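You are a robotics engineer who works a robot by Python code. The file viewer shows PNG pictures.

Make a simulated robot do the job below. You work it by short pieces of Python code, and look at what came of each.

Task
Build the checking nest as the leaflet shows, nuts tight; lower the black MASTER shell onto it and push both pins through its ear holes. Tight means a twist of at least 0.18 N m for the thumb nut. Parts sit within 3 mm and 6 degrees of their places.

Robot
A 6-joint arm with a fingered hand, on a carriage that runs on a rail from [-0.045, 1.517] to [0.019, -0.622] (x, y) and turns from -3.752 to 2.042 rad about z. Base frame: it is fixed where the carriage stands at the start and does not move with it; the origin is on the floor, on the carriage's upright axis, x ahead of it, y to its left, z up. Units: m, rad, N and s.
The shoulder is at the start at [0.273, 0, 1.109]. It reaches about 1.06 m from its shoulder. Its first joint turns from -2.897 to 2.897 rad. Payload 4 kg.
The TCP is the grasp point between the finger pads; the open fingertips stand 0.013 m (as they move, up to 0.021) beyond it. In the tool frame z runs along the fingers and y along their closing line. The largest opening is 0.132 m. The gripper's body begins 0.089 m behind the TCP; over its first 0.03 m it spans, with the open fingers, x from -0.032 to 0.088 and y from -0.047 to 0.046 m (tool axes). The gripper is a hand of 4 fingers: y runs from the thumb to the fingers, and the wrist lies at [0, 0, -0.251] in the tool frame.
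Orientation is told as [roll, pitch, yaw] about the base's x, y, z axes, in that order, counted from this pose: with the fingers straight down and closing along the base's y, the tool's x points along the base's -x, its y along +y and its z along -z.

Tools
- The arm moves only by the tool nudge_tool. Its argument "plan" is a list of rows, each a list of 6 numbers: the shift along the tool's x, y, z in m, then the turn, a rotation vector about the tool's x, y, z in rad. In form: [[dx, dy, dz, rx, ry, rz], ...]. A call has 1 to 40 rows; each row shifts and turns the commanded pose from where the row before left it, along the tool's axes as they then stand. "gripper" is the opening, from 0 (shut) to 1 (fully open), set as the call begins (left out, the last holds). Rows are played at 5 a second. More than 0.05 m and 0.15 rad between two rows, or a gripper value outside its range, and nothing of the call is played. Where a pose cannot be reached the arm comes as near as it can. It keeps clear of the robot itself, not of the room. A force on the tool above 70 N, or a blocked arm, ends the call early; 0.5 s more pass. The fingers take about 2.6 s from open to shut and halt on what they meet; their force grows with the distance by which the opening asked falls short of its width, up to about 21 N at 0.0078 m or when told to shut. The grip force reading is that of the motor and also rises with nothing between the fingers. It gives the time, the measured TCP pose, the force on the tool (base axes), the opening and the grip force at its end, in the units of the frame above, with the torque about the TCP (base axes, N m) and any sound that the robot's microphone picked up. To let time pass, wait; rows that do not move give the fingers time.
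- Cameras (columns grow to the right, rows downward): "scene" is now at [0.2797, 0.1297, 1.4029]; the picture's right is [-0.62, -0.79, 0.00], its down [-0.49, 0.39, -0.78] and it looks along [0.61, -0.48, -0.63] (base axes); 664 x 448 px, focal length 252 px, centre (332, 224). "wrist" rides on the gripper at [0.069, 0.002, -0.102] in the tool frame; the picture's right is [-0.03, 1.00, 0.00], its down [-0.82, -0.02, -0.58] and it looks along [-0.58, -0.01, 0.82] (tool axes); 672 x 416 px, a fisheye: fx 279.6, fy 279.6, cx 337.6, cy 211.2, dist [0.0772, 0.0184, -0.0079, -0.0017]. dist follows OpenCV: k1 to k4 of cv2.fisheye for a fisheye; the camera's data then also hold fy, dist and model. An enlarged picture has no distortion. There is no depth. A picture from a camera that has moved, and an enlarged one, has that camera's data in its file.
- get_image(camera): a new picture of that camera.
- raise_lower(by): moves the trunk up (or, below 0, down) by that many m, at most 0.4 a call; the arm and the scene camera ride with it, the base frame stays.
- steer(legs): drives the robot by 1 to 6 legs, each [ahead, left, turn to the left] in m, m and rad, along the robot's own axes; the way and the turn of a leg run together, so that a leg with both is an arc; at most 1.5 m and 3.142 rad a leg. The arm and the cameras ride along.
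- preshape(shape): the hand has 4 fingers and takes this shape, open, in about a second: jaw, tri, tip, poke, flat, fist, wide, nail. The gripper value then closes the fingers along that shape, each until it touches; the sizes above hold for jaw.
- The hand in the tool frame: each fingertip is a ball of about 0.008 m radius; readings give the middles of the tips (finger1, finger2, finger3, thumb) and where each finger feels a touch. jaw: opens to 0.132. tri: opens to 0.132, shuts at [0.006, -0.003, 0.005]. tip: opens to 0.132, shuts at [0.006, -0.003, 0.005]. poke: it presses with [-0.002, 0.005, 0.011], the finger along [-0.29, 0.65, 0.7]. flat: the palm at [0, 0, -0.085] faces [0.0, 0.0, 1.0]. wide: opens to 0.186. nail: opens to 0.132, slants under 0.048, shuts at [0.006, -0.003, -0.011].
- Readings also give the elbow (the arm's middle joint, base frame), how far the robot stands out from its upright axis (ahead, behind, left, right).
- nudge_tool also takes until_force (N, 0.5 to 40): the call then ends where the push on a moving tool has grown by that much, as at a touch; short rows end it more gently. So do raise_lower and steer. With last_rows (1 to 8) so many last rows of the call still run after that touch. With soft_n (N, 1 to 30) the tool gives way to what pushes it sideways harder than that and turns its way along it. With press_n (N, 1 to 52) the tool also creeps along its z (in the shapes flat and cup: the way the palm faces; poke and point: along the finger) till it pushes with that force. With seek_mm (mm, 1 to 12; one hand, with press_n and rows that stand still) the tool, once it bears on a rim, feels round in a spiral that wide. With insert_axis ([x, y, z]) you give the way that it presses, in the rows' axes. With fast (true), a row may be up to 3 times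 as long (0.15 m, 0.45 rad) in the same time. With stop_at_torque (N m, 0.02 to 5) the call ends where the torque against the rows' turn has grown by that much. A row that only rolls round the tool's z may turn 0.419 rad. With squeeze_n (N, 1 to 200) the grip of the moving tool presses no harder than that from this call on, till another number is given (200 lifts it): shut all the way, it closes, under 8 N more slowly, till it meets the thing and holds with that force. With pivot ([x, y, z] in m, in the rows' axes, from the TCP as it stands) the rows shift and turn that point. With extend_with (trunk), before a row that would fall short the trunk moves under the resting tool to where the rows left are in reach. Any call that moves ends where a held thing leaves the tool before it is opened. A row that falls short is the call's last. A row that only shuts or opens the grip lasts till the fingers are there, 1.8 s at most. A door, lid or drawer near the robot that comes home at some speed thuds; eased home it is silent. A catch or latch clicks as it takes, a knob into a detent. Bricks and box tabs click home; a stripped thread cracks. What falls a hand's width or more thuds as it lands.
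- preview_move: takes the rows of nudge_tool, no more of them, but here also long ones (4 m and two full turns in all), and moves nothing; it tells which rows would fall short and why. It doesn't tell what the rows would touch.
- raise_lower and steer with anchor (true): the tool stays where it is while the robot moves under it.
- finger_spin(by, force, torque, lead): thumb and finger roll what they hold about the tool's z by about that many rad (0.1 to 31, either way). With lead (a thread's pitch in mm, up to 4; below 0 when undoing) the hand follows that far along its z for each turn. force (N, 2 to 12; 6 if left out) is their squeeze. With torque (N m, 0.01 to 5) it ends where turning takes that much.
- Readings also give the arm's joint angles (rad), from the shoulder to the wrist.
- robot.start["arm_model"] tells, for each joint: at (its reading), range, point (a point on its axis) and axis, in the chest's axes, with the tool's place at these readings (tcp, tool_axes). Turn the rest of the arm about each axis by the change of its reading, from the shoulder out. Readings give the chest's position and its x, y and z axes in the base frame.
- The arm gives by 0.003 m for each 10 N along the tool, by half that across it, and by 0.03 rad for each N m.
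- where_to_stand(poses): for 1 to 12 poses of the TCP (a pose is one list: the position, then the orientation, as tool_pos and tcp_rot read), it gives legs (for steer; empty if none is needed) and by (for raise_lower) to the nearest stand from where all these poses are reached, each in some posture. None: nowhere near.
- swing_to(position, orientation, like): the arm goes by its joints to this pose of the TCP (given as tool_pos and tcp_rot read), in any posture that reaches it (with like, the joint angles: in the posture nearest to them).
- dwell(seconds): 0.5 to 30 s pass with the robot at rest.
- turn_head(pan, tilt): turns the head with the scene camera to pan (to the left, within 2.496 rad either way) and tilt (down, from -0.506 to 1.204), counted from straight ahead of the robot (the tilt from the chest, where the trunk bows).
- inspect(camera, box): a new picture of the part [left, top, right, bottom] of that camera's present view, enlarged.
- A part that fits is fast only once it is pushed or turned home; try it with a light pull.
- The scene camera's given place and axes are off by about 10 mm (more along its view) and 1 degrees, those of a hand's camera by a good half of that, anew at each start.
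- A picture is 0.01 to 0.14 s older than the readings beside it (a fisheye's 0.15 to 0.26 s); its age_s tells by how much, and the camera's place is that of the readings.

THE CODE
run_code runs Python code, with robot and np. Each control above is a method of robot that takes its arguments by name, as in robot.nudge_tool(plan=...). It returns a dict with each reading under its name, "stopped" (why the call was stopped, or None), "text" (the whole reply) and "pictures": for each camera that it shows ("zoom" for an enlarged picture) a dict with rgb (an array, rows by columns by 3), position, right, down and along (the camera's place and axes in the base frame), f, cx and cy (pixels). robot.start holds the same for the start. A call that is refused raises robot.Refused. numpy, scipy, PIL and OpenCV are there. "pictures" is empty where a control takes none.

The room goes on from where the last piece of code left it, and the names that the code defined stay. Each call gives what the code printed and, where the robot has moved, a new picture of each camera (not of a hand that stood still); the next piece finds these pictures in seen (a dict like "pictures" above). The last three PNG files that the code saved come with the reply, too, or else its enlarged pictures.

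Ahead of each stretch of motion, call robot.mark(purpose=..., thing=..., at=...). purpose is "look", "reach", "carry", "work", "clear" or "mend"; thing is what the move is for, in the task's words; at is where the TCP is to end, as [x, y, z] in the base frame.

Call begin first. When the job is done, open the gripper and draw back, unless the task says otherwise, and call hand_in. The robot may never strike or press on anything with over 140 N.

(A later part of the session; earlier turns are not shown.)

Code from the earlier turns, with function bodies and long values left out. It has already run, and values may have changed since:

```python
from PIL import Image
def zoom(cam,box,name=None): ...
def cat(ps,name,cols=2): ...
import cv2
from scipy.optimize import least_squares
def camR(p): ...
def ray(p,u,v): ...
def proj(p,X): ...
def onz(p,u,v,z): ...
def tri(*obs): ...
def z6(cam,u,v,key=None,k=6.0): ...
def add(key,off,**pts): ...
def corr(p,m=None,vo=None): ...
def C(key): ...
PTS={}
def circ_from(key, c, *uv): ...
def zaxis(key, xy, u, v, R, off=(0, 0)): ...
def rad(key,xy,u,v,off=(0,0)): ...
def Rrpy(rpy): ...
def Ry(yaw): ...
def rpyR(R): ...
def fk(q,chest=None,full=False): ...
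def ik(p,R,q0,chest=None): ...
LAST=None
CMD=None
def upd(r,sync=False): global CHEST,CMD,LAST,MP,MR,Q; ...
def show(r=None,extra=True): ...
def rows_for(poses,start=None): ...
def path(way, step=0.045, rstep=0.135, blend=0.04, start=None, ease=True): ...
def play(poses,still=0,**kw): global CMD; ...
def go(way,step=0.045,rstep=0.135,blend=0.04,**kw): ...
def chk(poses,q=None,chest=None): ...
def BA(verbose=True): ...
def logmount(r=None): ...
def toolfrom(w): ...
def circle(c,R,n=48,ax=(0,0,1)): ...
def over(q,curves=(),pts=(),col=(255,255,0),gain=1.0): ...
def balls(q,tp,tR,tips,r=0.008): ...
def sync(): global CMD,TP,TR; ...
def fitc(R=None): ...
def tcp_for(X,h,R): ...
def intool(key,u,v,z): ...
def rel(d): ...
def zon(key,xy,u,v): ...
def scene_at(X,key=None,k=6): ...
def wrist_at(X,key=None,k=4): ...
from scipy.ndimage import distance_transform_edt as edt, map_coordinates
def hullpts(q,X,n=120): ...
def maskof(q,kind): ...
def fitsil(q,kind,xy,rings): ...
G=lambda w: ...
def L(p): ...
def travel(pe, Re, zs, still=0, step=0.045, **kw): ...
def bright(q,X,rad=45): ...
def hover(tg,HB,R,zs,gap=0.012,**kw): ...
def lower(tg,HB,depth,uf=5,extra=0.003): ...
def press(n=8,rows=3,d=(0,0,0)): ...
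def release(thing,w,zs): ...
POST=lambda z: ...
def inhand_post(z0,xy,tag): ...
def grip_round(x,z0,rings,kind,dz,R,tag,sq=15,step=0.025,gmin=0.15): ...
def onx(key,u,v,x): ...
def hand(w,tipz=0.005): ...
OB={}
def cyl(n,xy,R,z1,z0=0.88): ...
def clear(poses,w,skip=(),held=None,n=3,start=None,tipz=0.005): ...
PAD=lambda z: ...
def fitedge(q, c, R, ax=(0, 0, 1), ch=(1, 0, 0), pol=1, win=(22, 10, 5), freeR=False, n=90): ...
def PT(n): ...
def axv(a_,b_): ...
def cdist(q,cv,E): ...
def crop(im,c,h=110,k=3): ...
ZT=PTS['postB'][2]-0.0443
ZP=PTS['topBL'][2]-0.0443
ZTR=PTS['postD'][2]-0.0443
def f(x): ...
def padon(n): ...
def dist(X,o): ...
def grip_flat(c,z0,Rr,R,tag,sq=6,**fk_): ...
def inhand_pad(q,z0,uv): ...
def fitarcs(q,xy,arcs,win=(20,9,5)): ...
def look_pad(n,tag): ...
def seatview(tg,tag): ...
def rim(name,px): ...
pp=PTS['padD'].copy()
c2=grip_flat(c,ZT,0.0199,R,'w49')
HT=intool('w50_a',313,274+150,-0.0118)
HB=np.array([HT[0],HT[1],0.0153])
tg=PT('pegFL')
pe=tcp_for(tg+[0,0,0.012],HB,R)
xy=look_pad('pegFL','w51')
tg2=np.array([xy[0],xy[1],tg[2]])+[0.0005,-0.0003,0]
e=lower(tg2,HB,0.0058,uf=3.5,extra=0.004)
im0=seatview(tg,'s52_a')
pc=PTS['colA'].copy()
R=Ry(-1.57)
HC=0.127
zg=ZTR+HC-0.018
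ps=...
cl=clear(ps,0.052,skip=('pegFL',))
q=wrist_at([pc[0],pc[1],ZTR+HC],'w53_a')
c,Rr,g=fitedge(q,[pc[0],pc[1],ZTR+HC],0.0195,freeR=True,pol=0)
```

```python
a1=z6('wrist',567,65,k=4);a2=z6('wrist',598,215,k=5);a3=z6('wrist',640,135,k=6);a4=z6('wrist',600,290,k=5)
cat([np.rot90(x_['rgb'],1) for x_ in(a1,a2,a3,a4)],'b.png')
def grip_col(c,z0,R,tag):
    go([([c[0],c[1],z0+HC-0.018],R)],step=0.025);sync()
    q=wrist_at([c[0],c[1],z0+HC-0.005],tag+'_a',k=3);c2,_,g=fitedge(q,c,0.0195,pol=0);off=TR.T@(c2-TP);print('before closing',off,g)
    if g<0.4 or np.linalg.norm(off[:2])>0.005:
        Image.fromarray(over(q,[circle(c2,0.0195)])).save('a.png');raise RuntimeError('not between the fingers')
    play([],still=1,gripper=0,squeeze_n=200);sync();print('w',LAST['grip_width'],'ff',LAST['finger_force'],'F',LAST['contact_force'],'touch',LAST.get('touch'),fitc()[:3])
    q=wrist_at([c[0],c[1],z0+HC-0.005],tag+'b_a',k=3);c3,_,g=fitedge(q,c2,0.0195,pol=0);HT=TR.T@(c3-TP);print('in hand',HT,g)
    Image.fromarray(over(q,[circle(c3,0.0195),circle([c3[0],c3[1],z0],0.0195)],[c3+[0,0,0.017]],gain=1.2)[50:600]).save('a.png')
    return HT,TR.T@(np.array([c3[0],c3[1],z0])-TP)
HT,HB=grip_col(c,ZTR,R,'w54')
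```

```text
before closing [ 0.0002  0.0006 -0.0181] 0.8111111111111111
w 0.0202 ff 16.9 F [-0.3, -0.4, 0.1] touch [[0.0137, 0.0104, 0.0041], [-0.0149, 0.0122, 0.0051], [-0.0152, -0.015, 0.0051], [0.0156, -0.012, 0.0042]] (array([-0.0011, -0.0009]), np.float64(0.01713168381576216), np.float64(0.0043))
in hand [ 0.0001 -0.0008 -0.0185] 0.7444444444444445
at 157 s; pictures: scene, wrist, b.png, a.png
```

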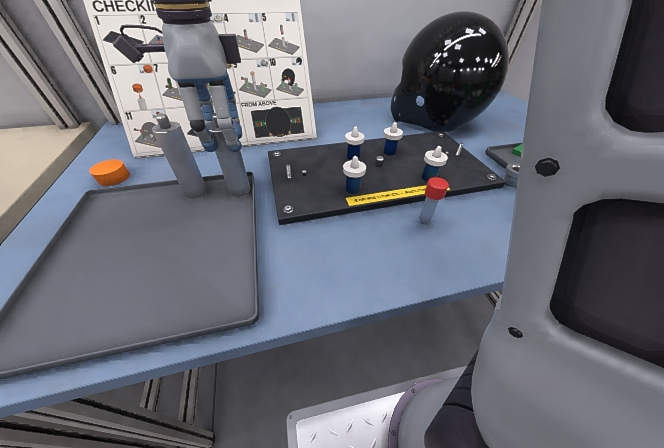

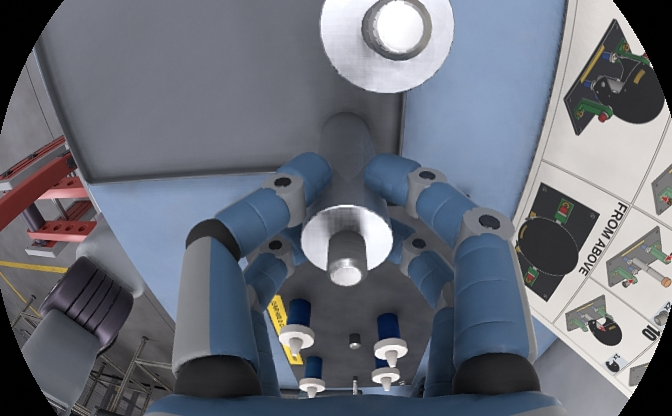

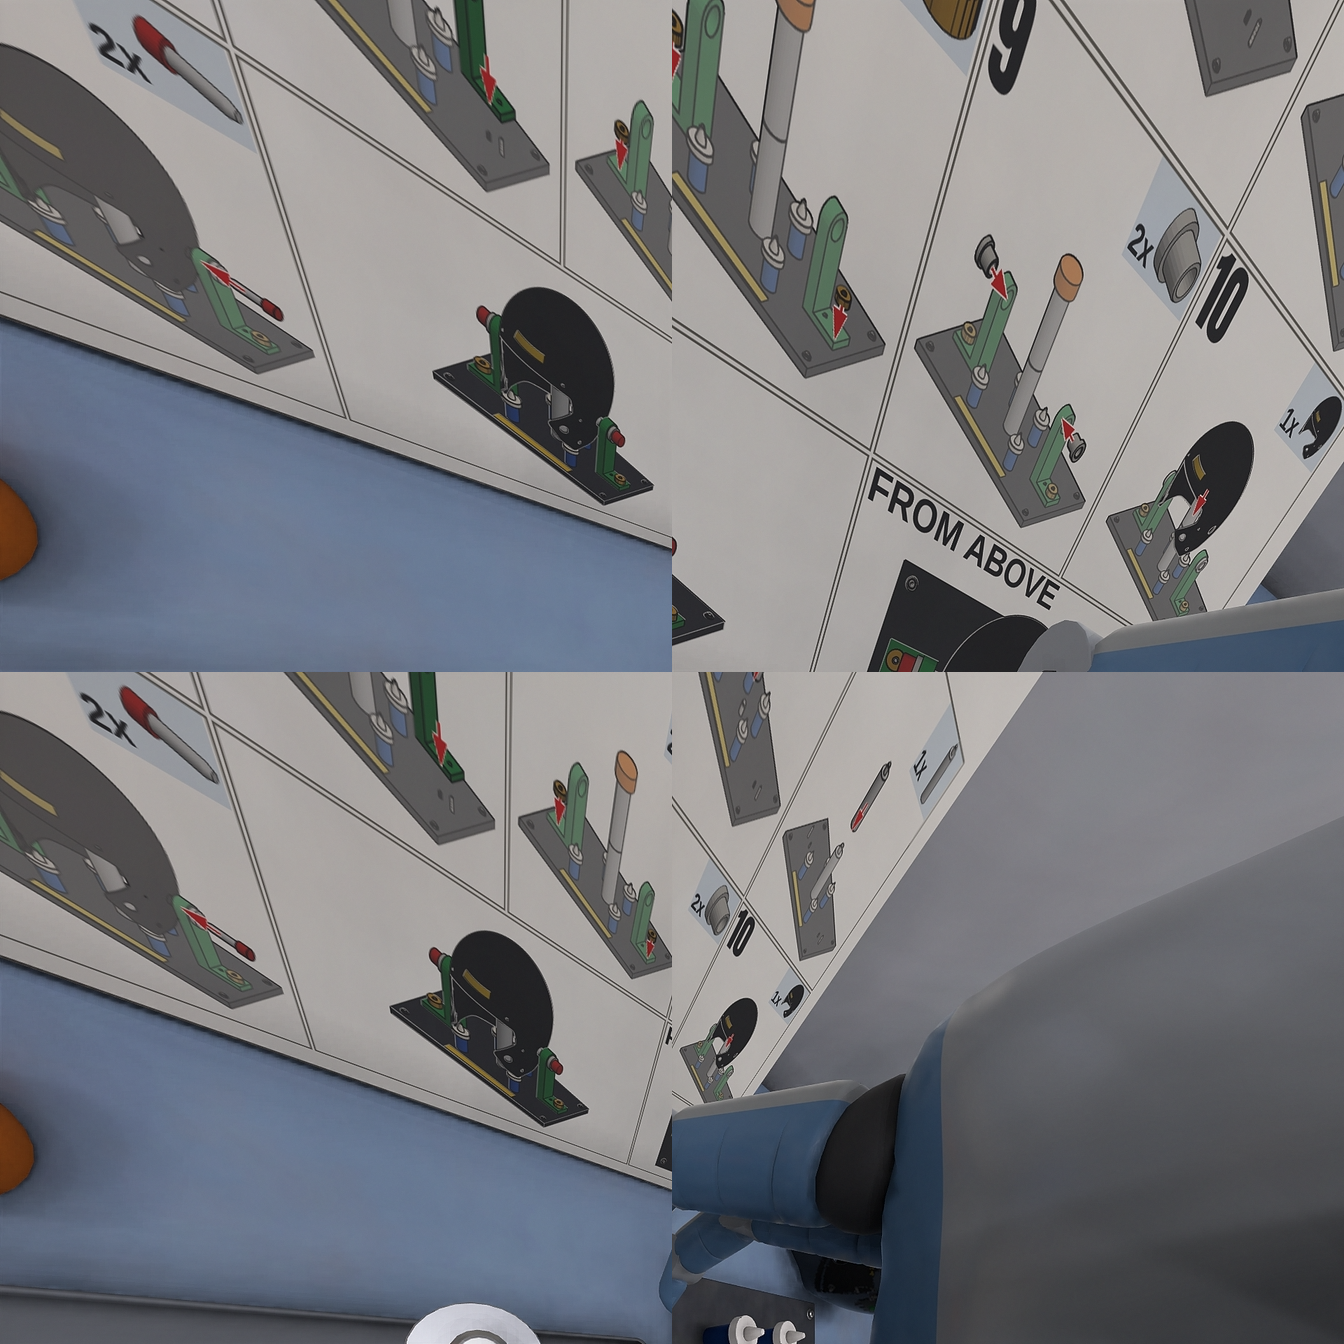

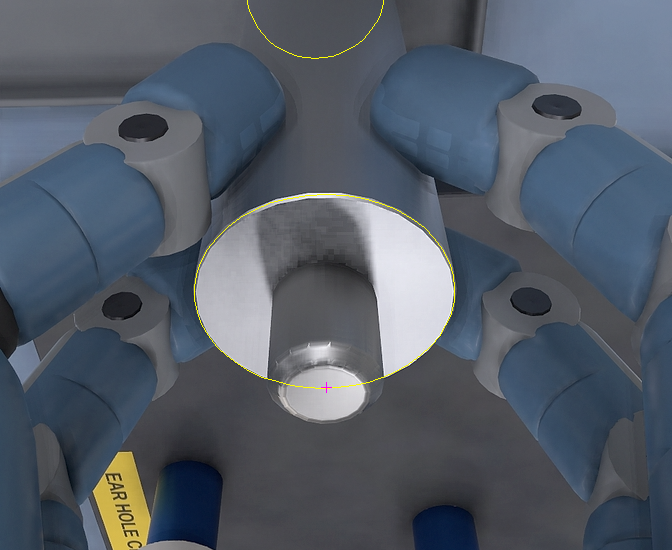

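```python
tg=PTS['center'].copy();del OB['colA']
COLH=[[0,0,z,0.02] for z in(0.03,0.05,0.07,0.09)]
robot.mark(purpose='carry',thing='column 1',at=L(tcp_for([tg[0],tg[1],ZP],HB,R)))
pe=tcp_for(tg+[0,0,0.012],HB,R)
ps=path([([TP[0],TP[1],1.10],R),([pe[0],pe[1],1.10],R),(pe,R)],blend=0.025,step=0.04);chk(ps);cl=clear(ps[1:],0.02,skip=('center',),held=COLH);print(cl);assert cl[0][1]>0.008
play(ps);sync();print('hover err',TP+TR@HB-tg,LAST['stopped'],LAST['grip_width'],LAST['contact_force'])
def local_off(tag,names=('pegBL','pegBR','pegFL','pegFR')):
    out=[]
    for n in names:
        c=np.array([*PTS[n][:2],ZP+0.0485]);q=wrist_at(c,None,k=6);c2,Rr,g=fitedge(q,c,0.0199);print(n,(c2-c)[:2],round(g,2))
local_off('w55')
q=wrist_at(TP+TR@HB,'w55_a',k=5);q2=scene_at(tg+[0,0,0.03],'s55_a')
cv=[circle(TP+TR@HB,0.0195),circle(TP+TR@HT,0.0195)]
cat([over(q,cv,gain=1.5)[100:548],over(q2,cv,[tg],gain=1.3)],'a.png')
```

```text
n 13 worst 0.0 qmin [-0.518   0.0822  1.3767  0.      1.3515 -0.0745] qmax [0.0781 0.2202 1.6809 0.0016 1.5749 0.5223]
[('pegBL_pad', 0.021), ('pegBR_pad', 0.021), ('plate', 0.027)]
hover err [0.0004 0.0005 0.0128] None 0.0202 [-0.6, -0.5, -4.2]
pegBL [-0.0001 -0.0008] 0.99
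pegBR [-0.0002 -0.0007] 0.32
pegFL [0.0004 0.0001] 0.67
pegFR [ 0.0005 -0.0004] 0.5
at 160 s; pictures: scene, wrist, a.png
```

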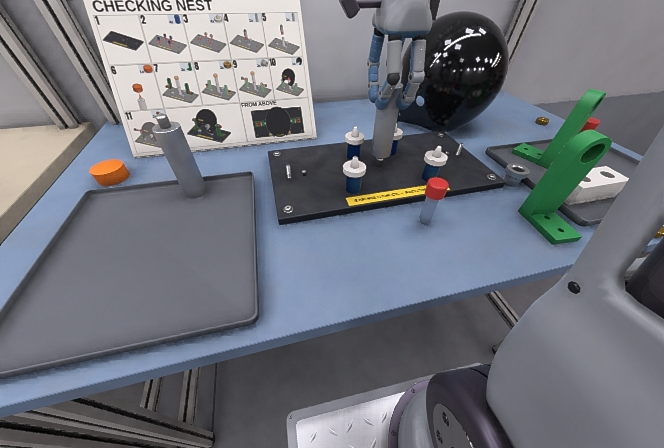

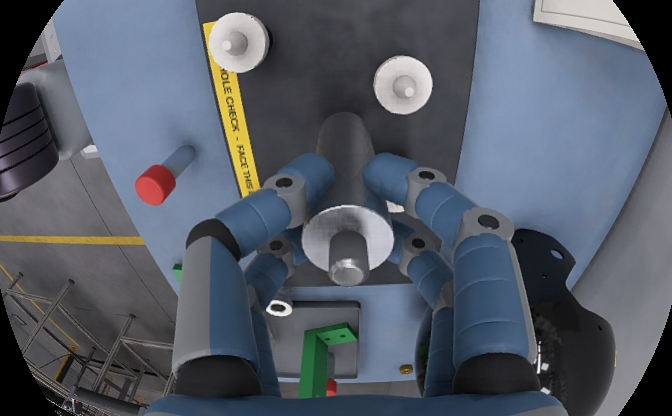

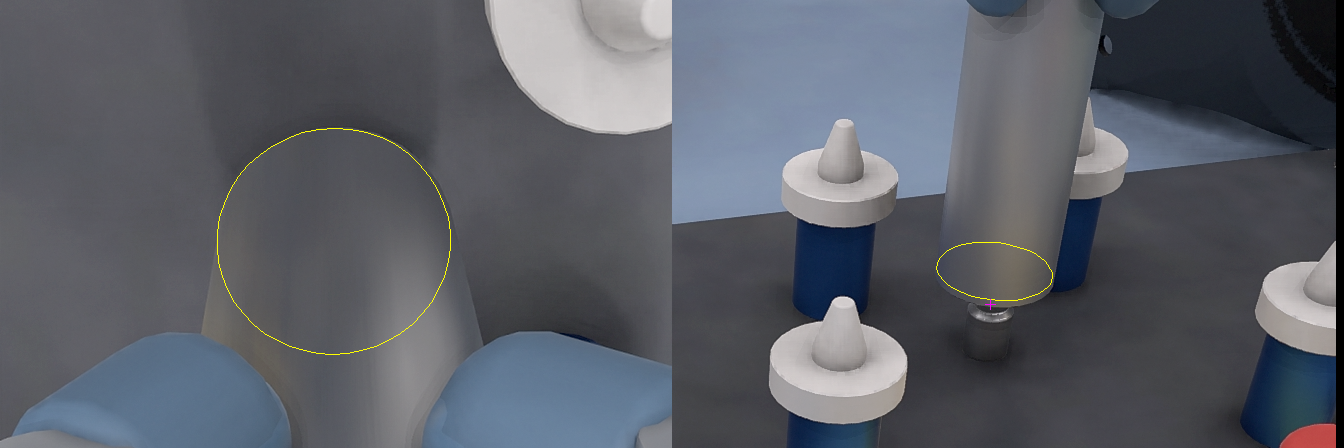

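```python
HB=HB+[0,0,0.0015]
robot.mark(purpose='work',thing='column 1',at=L(tcp_for([tg[0],tg[1],ZP],HB,R)))
e=lower(tg+[0.0006,-0.0008,0],HB,0.0166,uf=7,extra=0.003)
if e[2]<-0.013: press(8,3)
q2=scene_at(tg+[0,0,0.03],'s56_a');Image.fromarray(over(q2,[circle([tg[0],tg[1],ZP],0.0195)],gain=1.3)).save('a.png')
```

```text
lowered: foot vs peg top [-0.0004  0.0017 -0.0165] F [-1.5, 0.4, 1.2] T [0.04, 0.03, -0.02] stop False []
pressed: moved [ 0.0001  0.     -0.0001] F [-1.7, 0.2, 5.8] []
at 164 s; pictures: scene, wrist, a.png
```

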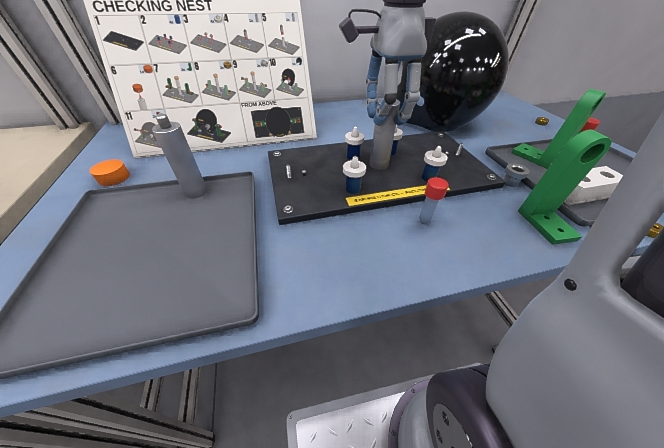

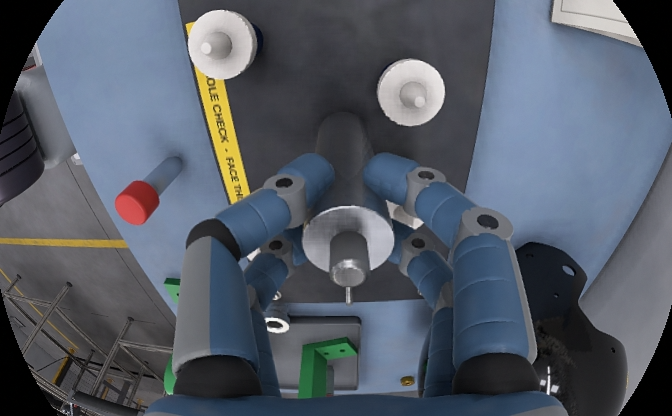

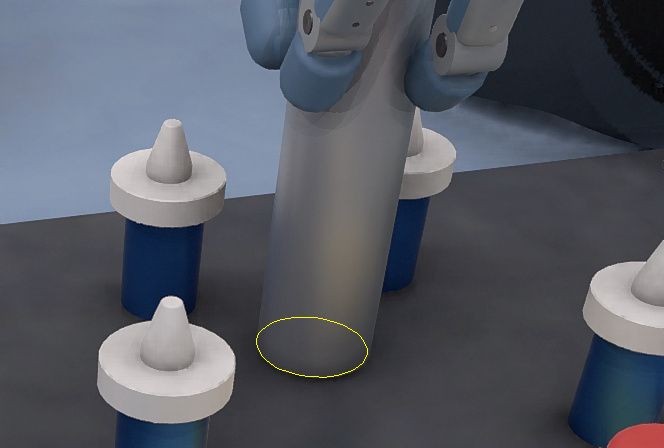

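```python
release('column 1',0.052,1.07);cyl('column',PTS['center'],0.02,ZP+HC+0.017)
pc=PTS['colB'].copy();R=Ry(-1.57)
robot.mark(purpose='reach',thing='column 2',at=L([pc[0],pc[1],zg]))
ps=path([([TP[0],TP[1],1.08],R),([pc[0],pc[1],1.08],R),([pc[0],pc[1],pc[2]+0.022],R)],blend=0.02);chk(ps);cl=clear(ps,0.052,skip=('column',));print(cl);assert cl[0][1]>0.005
play(ps);sync()
q=wrist_at([pc[0],pc[1],ZTR+HC],'w57_a');c,Rr,g=fitedge(q,[pc[0],pc[1],ZTR+HC],0.0195,freeR=True,pol=0);print(c-pc,Rr,g)
assert g>0.5 and np.linalg.norm((c-pc)[:2])<0.005
HT,HB=grip_col(c,ZTR,R,'w58')
```

```text
n 12 worst 0.0 qmin [-0.6345  0.0839  1.2336 -0.0042  1.3616 -0.0669] qmax [0.0726 0.3514 1.6886 0.0001 1.5643 0.6381]
[('colB', 0.014), ('pegBL_cone', 0.054), ('pegBR_cone', 0.055)]
[ 0.0019  0.0029 -0.0169] 0.019009931938430518 0.9888888888888889
before closing [-0.0006 -0.001  -0.0163] 0.7222222222222222
w 0.0173 ff 14.2 F [0.2, -0.5, -0.5] touch [[0.014, 0.0061, 0.0047], [-0.0155, 0.0128, 0.0044], [-0.0162, -0.0181, 0.0049], [0.0144, -0.0089, 0.003]] (array([-0.0031, -0.0027]), np.float64(0.01606351931035329), np.float64(0.00415))
in hand [-0.0043 -0.002  -0.0164] 0.7444444444444445
at 172 s; pictures: scene, wrist, a.png
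```

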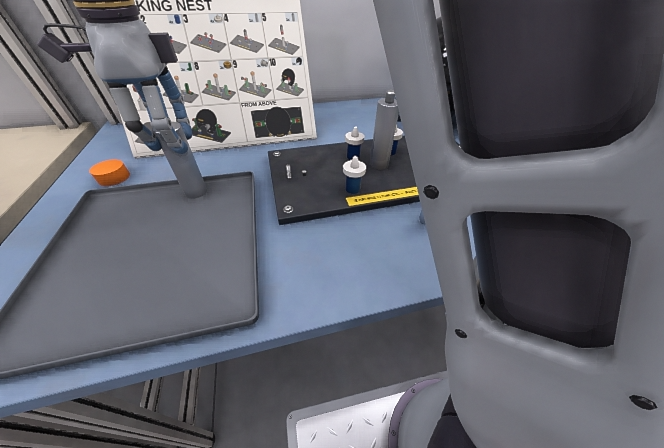

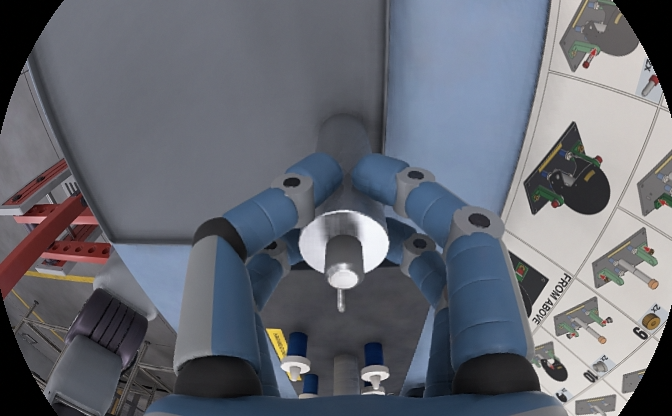

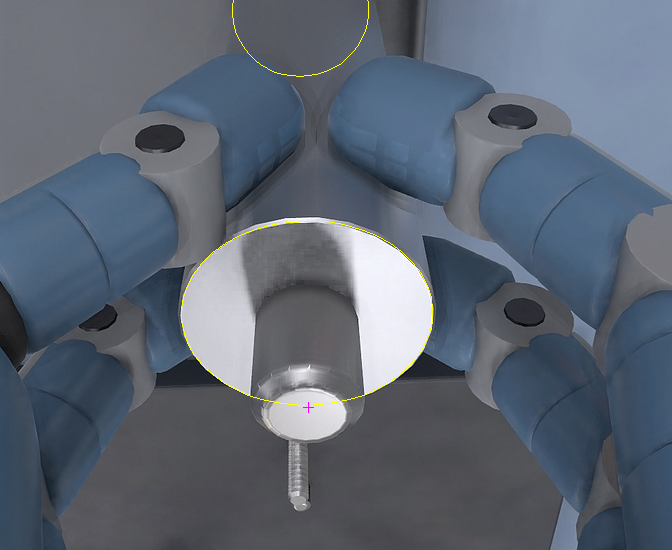

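```python
for k in('s0_c','s1_b'):
    for n in('colA','colB'):
        c_,Rr,g=fitedge(C(k),[*PTS[n][:2],ZTR+HC],0.0195,freeR=True,pol=0,win=(6,4));print(k,n,c_,round(Rr,4),round(g,2))
print(tri((C('s0_c'),226,572-448),(C('s1_b'),1028-664,27)),tri((C('s0_c'),405,516-448),(C('s1_b'),1252-664,14)))
print(LAST['fingertips'])
```

```text
s0_c colA [ 0.7705 -0.1404  1.0108] 0.0198 0.87
s0_c colB [ 0.7826 -0.0593  1.0108] 0.0206 0.84
s1_b colA [ 0.7706 -0.1409  1.0108] 0.0198 0.9
s1_b colB [ 0.7819 -0.0601  1.0108] 0.02 0.9
(array([ 0.7819, -0.06  ,  1.0277]), [0.0002, 0.0002]) (array([ 0.7713, -0.1407,  1.028 ]), [0.0003, 0.0003])
[[0.018, 0.0093, 0.0039], [-0.0175, 0.0164, 0.0047], [-0.0172, -0.0224, 0.0053], [0.0195, -0.0102, 0.0027]]
at 172 s; pictures: none, as the robot has not moved
```

```python
tg=np.array([*PTS['center'][:2],ZP+HC+0.017]);del OB['colB']
robot.mark(purpose='carry',thing='column 2',at=L(tcp_for(tg-[0,0,0.017],HB,R)))
upd(robot.raise_lower(by=0.19));sync();print(TP,LAST['chest position'],LAST['stopped'],LAST['contact_force'])
pe=tcp_for(tg+[0,0,0.012],HB,R)
ps=path([([pe[0],pe[1],1.185],R),(pe,R)],blend=0.015,step=0.04);chk(ps);cl=clear(ps[1:],0.02,held=COLH);print(cl);assert cl[0][1]>0.008
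play(ps);sync();print('hover err',TP+TR@HB-tg,LAST['stopped'],LAST['grip_width'],LAST['contact_force'],fitc()[:2])
local_off('w59',('pegBL','pegFL'))
q=wrist_at(TP+TR@HB*0.5,'w59_a',k=2.5);q2=scene_at(tg+[0,0,0.01],'s59_a')
cv=[circle(TP+TR@HB,0.0197),circle(TP+TR@HT,0.0197),circle(tg-[0,0,0.017],0.0197),circle([*tg[:2],ZP],0.0197)]
cat([over(q,cv,gain=1.5),over(q2,cv,[tg],gain=1.3)],'a.png')
```

```text
[ 0.784  -0.0573  1.1833] [0.2932, -0.3939, 1.0886] None [-0.4, 0.5, -4.0]
n 11 worst 0.0 qmin [-0.5684  0.1912  1.34   -0.0031  1.2449 -0.0615] qmax [ 0.0651  0.4088  1.6924 -0.      1.3877  0.5768]
[('column', 0.013), ('pegBL_cone', 0.1), ('pegBR_cone', 0.103)]
hover err [-0.0002 -0.0001  0.0121] None 0.0157 [0.6, -0.1, -4.5] (array([-0.0034, -0.0033]), np.float64(0.015535870320883185))
pegBL [-0.0013 -0.0003] 0.86
pegFL [-0.0003  0.0002] 0.73
at 178 s; pictures: scene, wrist, a.png
```

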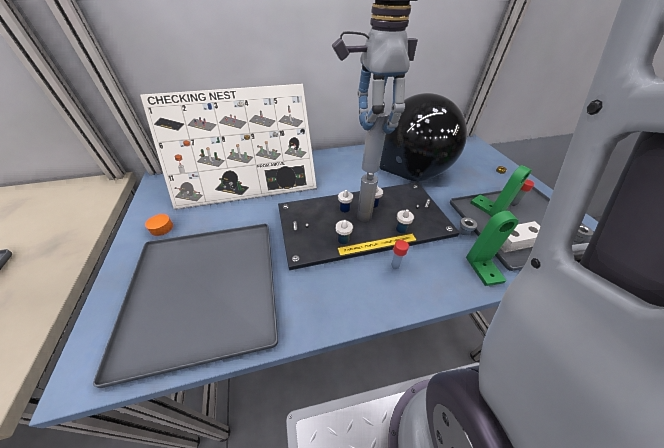

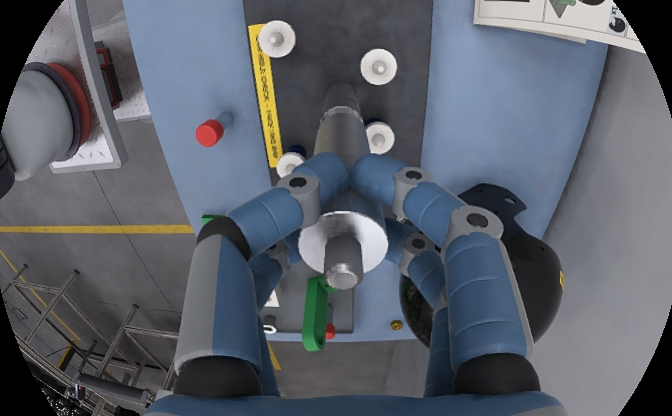

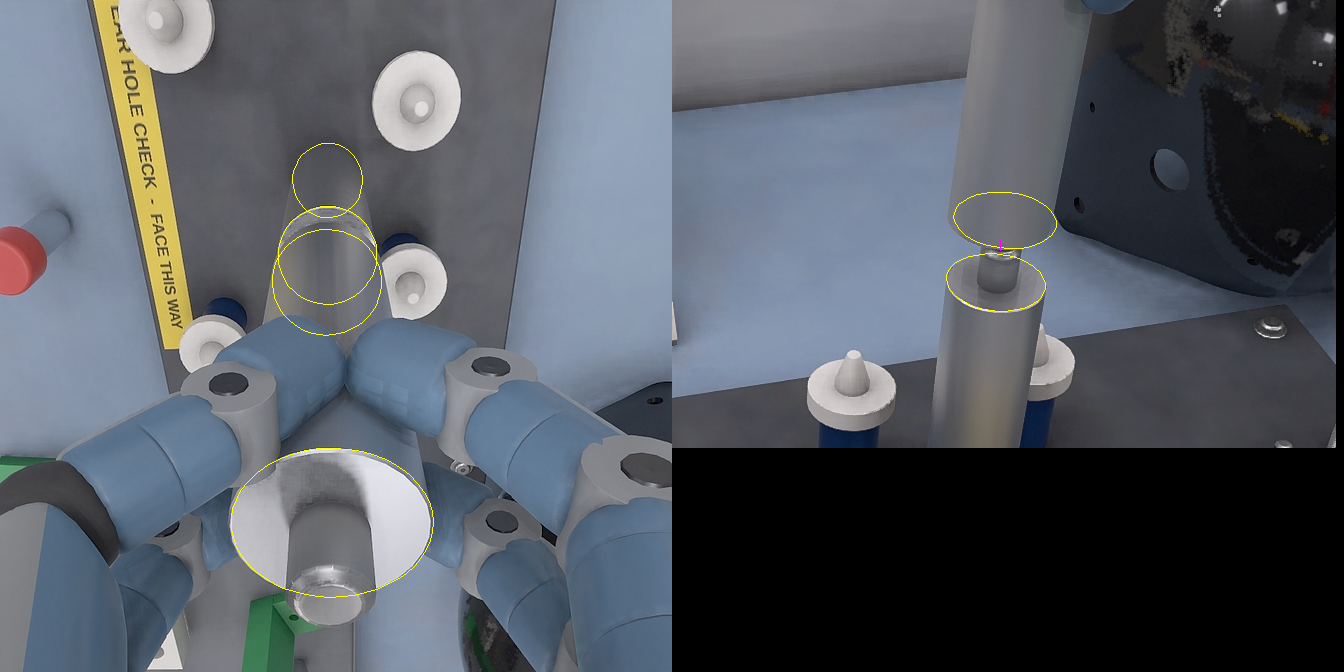

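```python
HB=HB+[0.0025,0,0.001]
robot.mark(purpose='work',thing='column 2',at=L(tcp_for(tg-[0,0,0.017],HB,R)))
e=lower(tg+[0.0,-0.0006,0],HB,0.017,uf=7,extra=0.003)
if e[2]<-0.013: press(8,3)
q2=scene_at(tg+[0,0,0.01],'s60_a');Image.fromarray(over(q2,[circle(tg-[0,0,0.017],0.0197)][:0],gain=1.3)).save('a.png')
```

```text
lowered: foot vs peg top [ 0.0014 -0.0011 -0.0175] F [-0.4, 0.6, 1.8] T [-0.1, 0.03, -0.01] stop False []
pressed: moved [-0.0009 -0.0001 -0.0007] F [-0.6, 0.8, 5.1] []
at 181 s; pictures: scene, wrist, a.png
```

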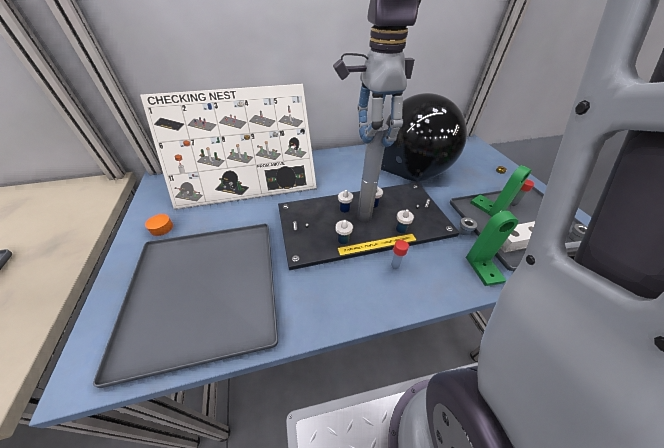

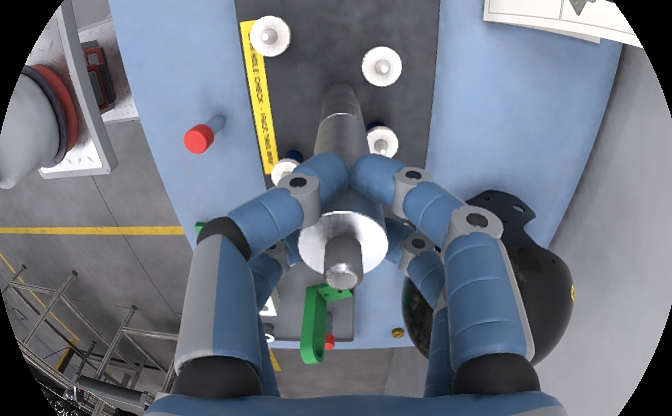

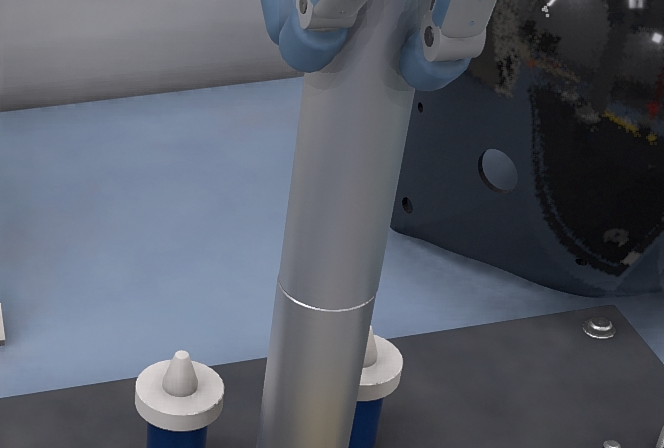

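```python
for k in('w50_b','w23_d','s1_b','s0_h'):
    c_,Rr,g=fitedge(C(k),[0.870,0.110,ZT+0.025],0.028,freeR=True,ch=(1,0,0),win=(25,10,4));print(k,c_,round(Rr,4),round(g,2))
release('column 2',0.072,1.2);cyl('column',PTS['center'],0.02,ZP+2*HC+0.017)
pc=np.array([0.870,0.110,ZT+0.025]);R=Ry(0.0)
robot.mark(purpose='reach',thing='orange cap',at=L([pc[0],pc[1],ZT+0.02]))
ps=path([([TP[0],TP[1],1.21],TR),([0.80,-0.28,1.20],Ry(-1.1)),([0.855,0.07,1.0],R),([pc[0],pc[1],ZT+0.085],R),([pc[0],pc[1],ZT+0.06],R)],blend=0.025);chk(ps+[(np.array([pc[0],pc[1],ZT+0.02]),R)]);cl=clear(ps[2:],0.072,skip=('cap',));print(cl,clear([(np.array([pc[0],pc[1],ZT+0.02]),R)],0.072,skip=('cap',)));assert cl[0][1]>0.01
play(ps);sync();print(TP,rpyR(TR))
q=wrist_at(pc,'w61_a',k=3.5);c,Rr,g=fitedge(q,pc,0.028,freeR=True,win=(30,12,5));print(c,Rr,g)
cat([over(q,[circle(c,Rr),circle([c[0],c[1],ZT],Rr)])[100:548],over(scene_at([*PTS['center'][:2],1.1],'s61_a',k=4),[circle([*PTS['center'][:2],ZP+2*HC],0.0197)],[[*PTS['center'][:2],ZP+2*HC+0.017]])],'a.png')
```

```text
w50_b [0.8733 0.1076 0.9045] 0.0285 0.96
w23_d [0.872  0.1125 0.9045] 0.0281 0.87
s1_b [0.8718 0.1127 0.9045] 0.028 1.0
s0_h [0.8717 0.1112 0.9045] 0.028 1.0
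n 18 worst 0.0 qmin [-0.7137  0.1918  0.7535  0.0001  1.2178 -0.8702] qmax [ 0.0739  1.1156  1.6984  0.0004  1.3631 -0.0776]
[('column', 0.032), ('trayL', 0.044), ('leaflet', 0.059)] [('trayL', 0.022), ('leaflet', 0.045), ('plate', 0.245)]
[0.8704 0.1101 0.9386] [ 0.0021  0.0062 -0.009 ]
[0.8698 0.1126 0.9045] 0.02838522502237498 0.8666666666666667
at 186 s; pictures: scene, wrist, a.png
```

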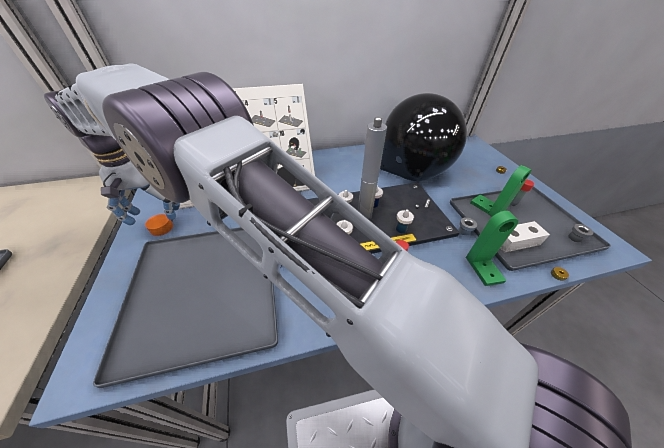

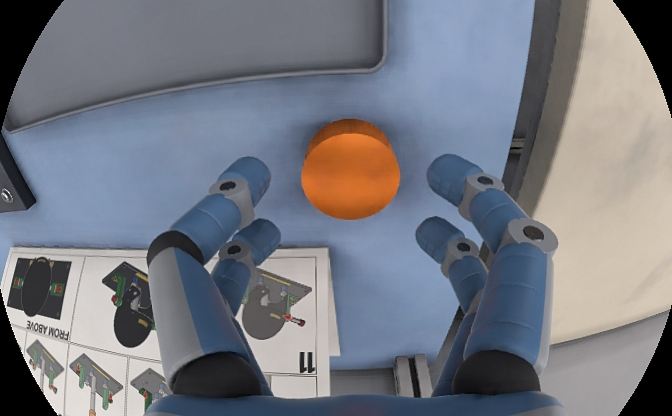

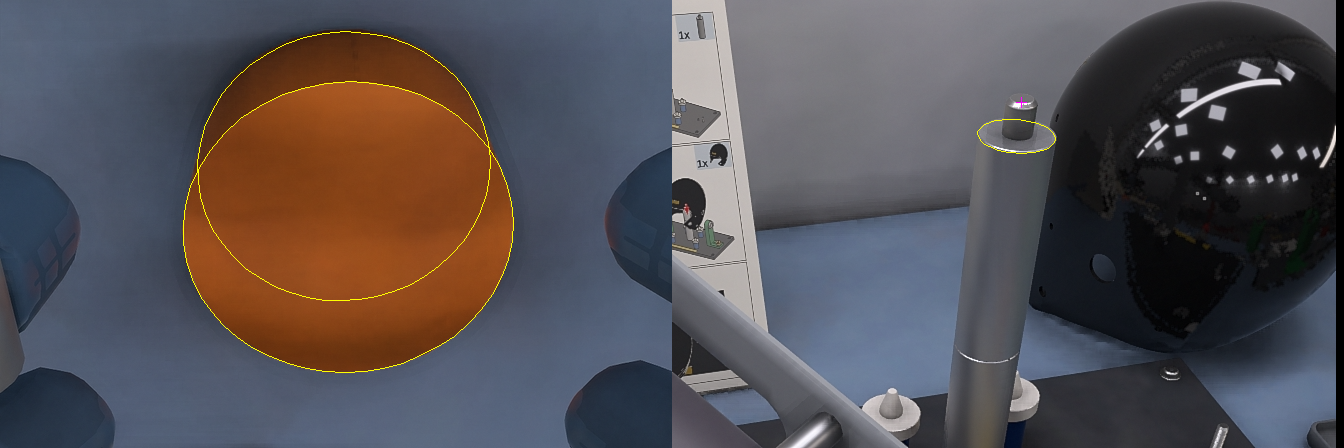

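```python
go([([c[0]+0.0007,c[1],ZT+0.019],R)],step=0.025);sync()
q=wrist_at(c,'w62_a',k=3);c2,_,g=fitedge(q,c,0.028,win=(30,12,5));off=TR.T@(c2-TP);print('before closing',off,g,LAST['contact_force'])
assert g>0.4 and np.linalg.norm(off[:2])<0.005
play([],still=1,gripper=0,squeeze_n=10);sync();print('w',LAST['grip_width'],'ff',LAST['finger_force'],'touch',LAST.get('touch'),fitc()[:3])
q=wrist_at(c,'w63_a',k=3);c3,_,g=fitedge(q,c2,0.028,ch=(1,0,-1),win=(15,8,4));HT=TR.T@(c3-TP);HB=TR.T@(c3-[0,0,0.025]-TP);print(HT,HB,g)
assert LAST['grip_width']>0.03
del OB['cap'];tg=np.array([*PTS['center'][:2],ZP+2*HC+0.017])
robot.mark(purpose='carry',thing='orange cap',at=L(tcp_for(tg-[0,0,0.017],HB,R)))
pe=tcp_for(tg+[0,0,0.015],HB,R)
ps=path([([TP[0]-0.004,TP[1]-0.004,0.96],R),([0.80,-0.28,1.225],R),([pe[0],pe[1],1.23],R),(pe,R)],blend=0.025);chk(ps);cl=clear(ps[1:],0.04,held=[[0,0,0.0,0.028]]);print(cl);assert cl[0][1]>0.003
play(ps);sync();print('hover err',TP+TR@HB-tg,LAST['stopped'],LAST['grip_width'],LAST['contact_force'],fitc()[:2])
q=wrist_at(TP+TR@HB,'w64_a',k=3);q2=scene_at(tg+[0,0,0.01],'s64_a')
cv=[circle(TP+TR@HB,0.028),circle(TP+TR@HT,0.028),circle(tg-[0,0,0.017],0.0197),circle(tg-[0,0,0.017+HC],0.0197)]
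cat([over(q,cv,gain=1.3),over(q2,cv,[tg],gain=1.3)],'a.png')
```

```text
before closing [ 0.0007  0.0002 -0.0073] 0.4444444444444444 [-0.6, -0.1, -1.1]
w 0.0411 ff 10.3 touch [[0.0163, 0.0222, 0.005], [-0.0137, 0.0223, 0.0051], [-0.0157, -0.0214, 0.0044], [0.0153, -0.0246, 0.0035]] (array([ 0.0008, -0.0004]), np.float64(0.02448271031127084), np.float64(0.005))
[-0.0008  0.0011 -0.0074] [-0.0007  0.0011  0.0176] 0.5444444444444444
n 17 worst 0.0 qmin [-0.7141  0.1781  0.7677 -0.0003  1.2216 -1.6426] qmax [ 0.0761  1.1007  1.6219  0.0001  1.4235 -0.8532]
[('column', 0.005), ('trayL', 0.057), ('leaflet', 0.072)]
hover err [ 0.0019 -0.001   0.0149] None 0.0409 [0.7, -0.5, -0.6] (array([ 0.0017, -0.001 ]), np.float64(0.024030510135292678))
at 193 s; pictures: scene, wrist, a.png
```

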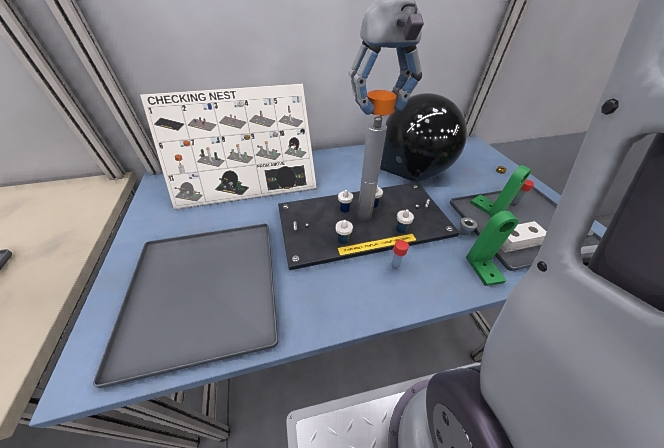

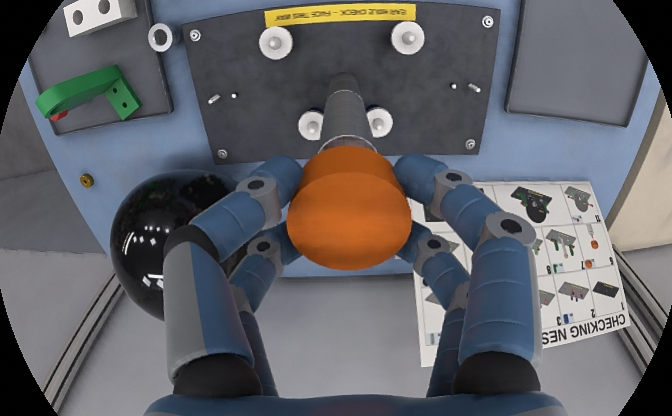

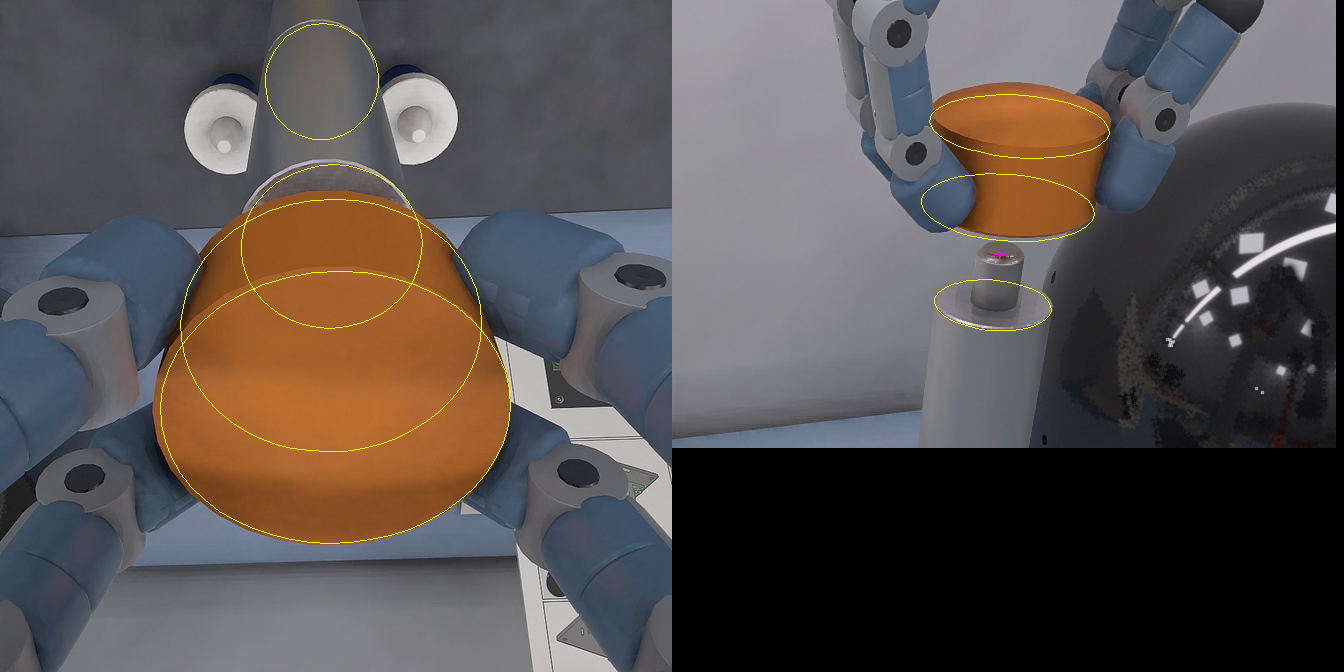

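```python
HB=np.array([0.002,0.0003,0.0155]);tg2=tg+[-0.0010,-0.0003,0.001]
robot.mark(purpose='work',thing='orange cap',at=L(tcp_for(tg-[0,0,0.017],HB,R)))
e=lower(tg2,HB,0.017,uf=4,extra=0.003)
if e[2]<-0.013: press(6,3)
q2=scene_at(tg,'s65_a');Image.fromarray(over(q2,[circle(tg2-[0,0,0.017],0.028)],gain=1.3)).save('a.png')
```

```text
lowered: foot vs peg top [0.0003 0.0004 0.0004] F [0.9, -1.1, -0.8] T [0.02, 0.01, -0.02] stop True []
at 195 s; pictures: scene, wrist, a.png
```

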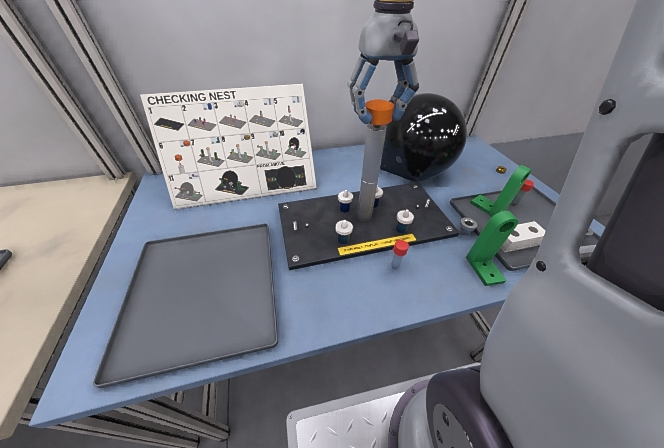

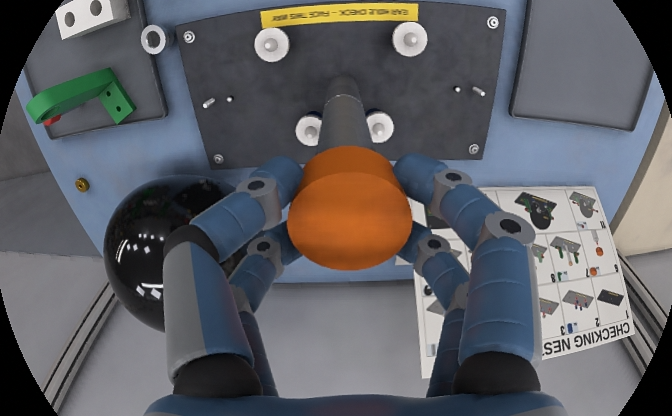

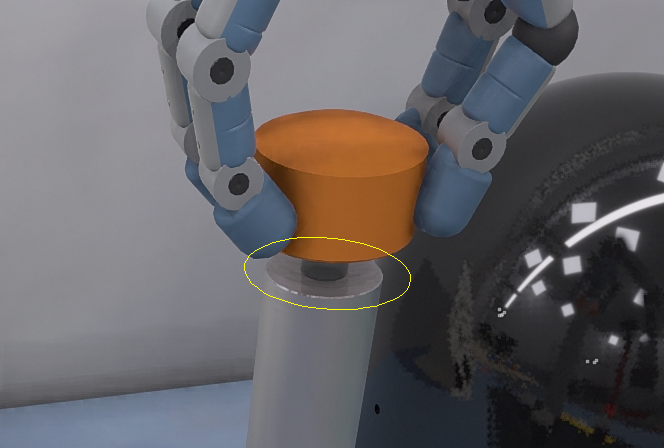

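```python
def edges(q,c,R,ax,ch,pol,win,arc=None,n=72):
    im=cv2.GaussianBlur(q['rgb'].astype(np.float32)@np.array(ch,np.float32),(0,0),1.0);X=circle(c,R,n,ax)[:-1];uv=proj(q,X);nr=np.roll(uv,-1,0)-np.roll(uv,1,0);nr=np.stack([nr[:,1],-nr[:,0]],1);nr/=np.linalg.norm(nr,axis=1)[:,None]
    if ((uv-uv.mean(0))*nr).sum()<0: nr=-nr
    t=np.arange(-win,win+.1,.5);S=uv[:,None]+nr[:,None]*t[None,:,None];g=-np.gradient(map_coordinates(im,[S[...,1]-.5,S[...,0]-.5],order=1,mode='nearest'),axis=1);g=g*pol if pol else abs(g)
    E=S[np.arange(n),g.argmax(1)];ok=g.max(1)>1.5
    if arc is not None:
        d=q['position']-c;d=d-np.array(ax)*(d@ax);d/=np.linalg.norm(d);ang=np.degrees(np.arccos(np.clip((X-c)@d/R,-1,1)));ok&=(ang>=arc[0])&(ang<=arc[1])
    return E[ok]
qw=wrist_at(TP+TR@HB+[0,0,-0.01],'w65_a',k=3);qs=C('s65_a');Z=np.array([0,0,1.]);cb=TP+TR@HB;ct=cb+0.025*Z;cc=tg2-0.017*Z
D=[(qw,1,edges(qw,ct,0.028,Z,(1,0,-1),1,14,(80,180))),(qw,0,edges(qw,cb,0.028,Z,(1,0,-1),1,14,(0,55))),(qs,1,edges(qs,ct,0.028,Z,(1,0,-1),1,14,(90,180))),(qs,0,edges(qs,cb,0.028,Z,(1,0,-1),1,10,(0,30)))]
def f(x):
    a_=axv(x[3],x[4]);return np.concatenate([cdist(q,circle(x[:3]+a_*0.025*h,0.028,900,a_),E) for q,h,E in D])
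s=least_squares(f,[*cb,0,0],x_scale=[.001]*3+[.02]*2,loss='cauchy',f_scale=1.5);print('cap foot',s.x[:3]-tg,s.x[3:],np.median(s.fun))
c4,Rr,g=fitedge(qs,cc,0.0197,pol=0,win=(6,3));print('column top by scene',c4-tg,g)
xy,g,cv=fitarcs(qw,tg,[(ZP+HC,0.0197,1.0,(1,1,1),1)],win=(7,4));print('joint by wrist',xy-tg[:2],g)
local_off('w65',('pegFL','pegFR'))
a_=axv(*s.x[3:]);cvs=[circle(s.x[:3],0.028,ax=a_),circle(s.x[:3]+0.025*a_,0.028,ax=a_)]
cat([over(qw,cvs+cv,gain=1.3)[:600],over(qs,cvs+[circle(c4,0.0197)],gain=1.3)],'a.png')
```

```text
cap foot [0.0003 0.0006 0.0011] [-0.0252 -0.0042] 0.956239461142675
column top by scene [-0.0001  0.0003 -0.016 ] 0.7
joint by wrist [ 0.0001 -0.0006] 1.0
pegFL [ 0.0008 -0.0002] 0.86
pegFR [-0.0001 -0.001 ] 0.69
at 195 s; pictures: a.png
```

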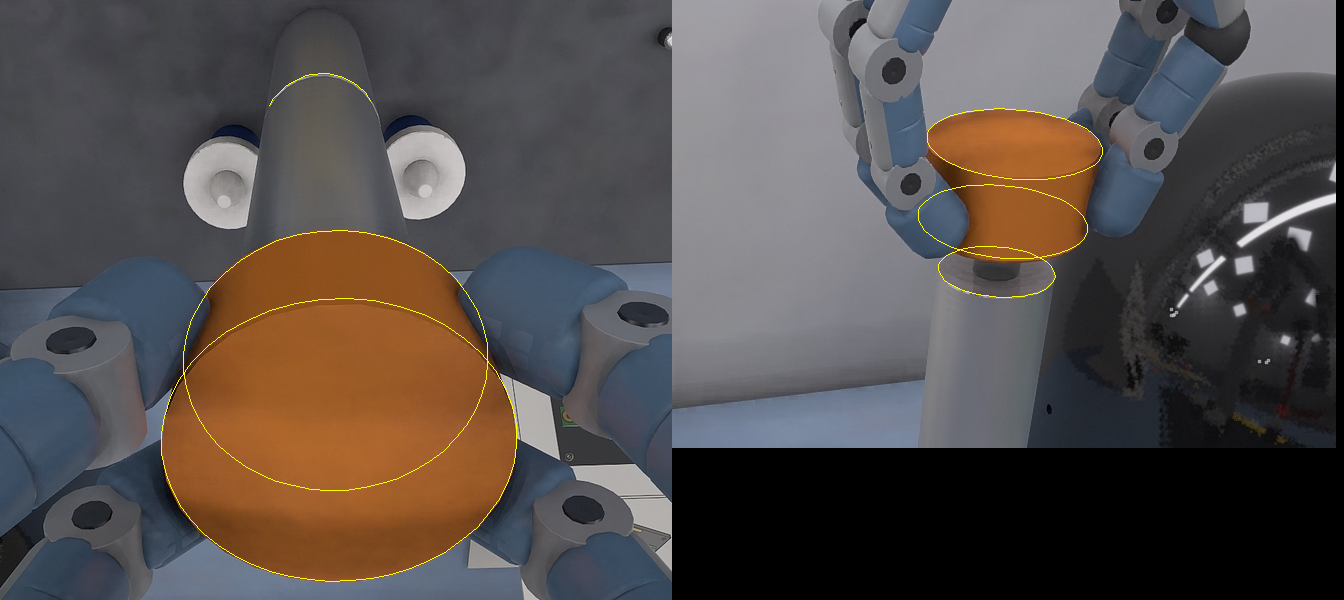

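```python
d=[-0.0003,-0.0010]
play([rel([*d,0.0]),rel([*d,-0.004]),rel([*d,-0.009]),rel([*d,-0.014]),rel([*d,-0.018]),rel([*d,-0.021])],until_force=7);sync();e=TP+TR@HB-tg2;print(e,LAST['contact_force'],LAST['torque'],LAST['stopped'])
q2=scene_at(tg,'s66_a');Image.fromarray(over(q2,[circle(tg2-[0,0,0.017],0.028)],gain=1.3)).save('a.png')
```

```text
[-0.0012 -0.0011 -0.0144] [0.4, -0.2, 0.3] [0.03, 0.0, 0.01] stopped in row 6: the force on the tool changed by as much as was asked; the commanded pose now lies on the row's line, as far along as the tool got
at 197 s; pictures: scene, wrist, a.png
```

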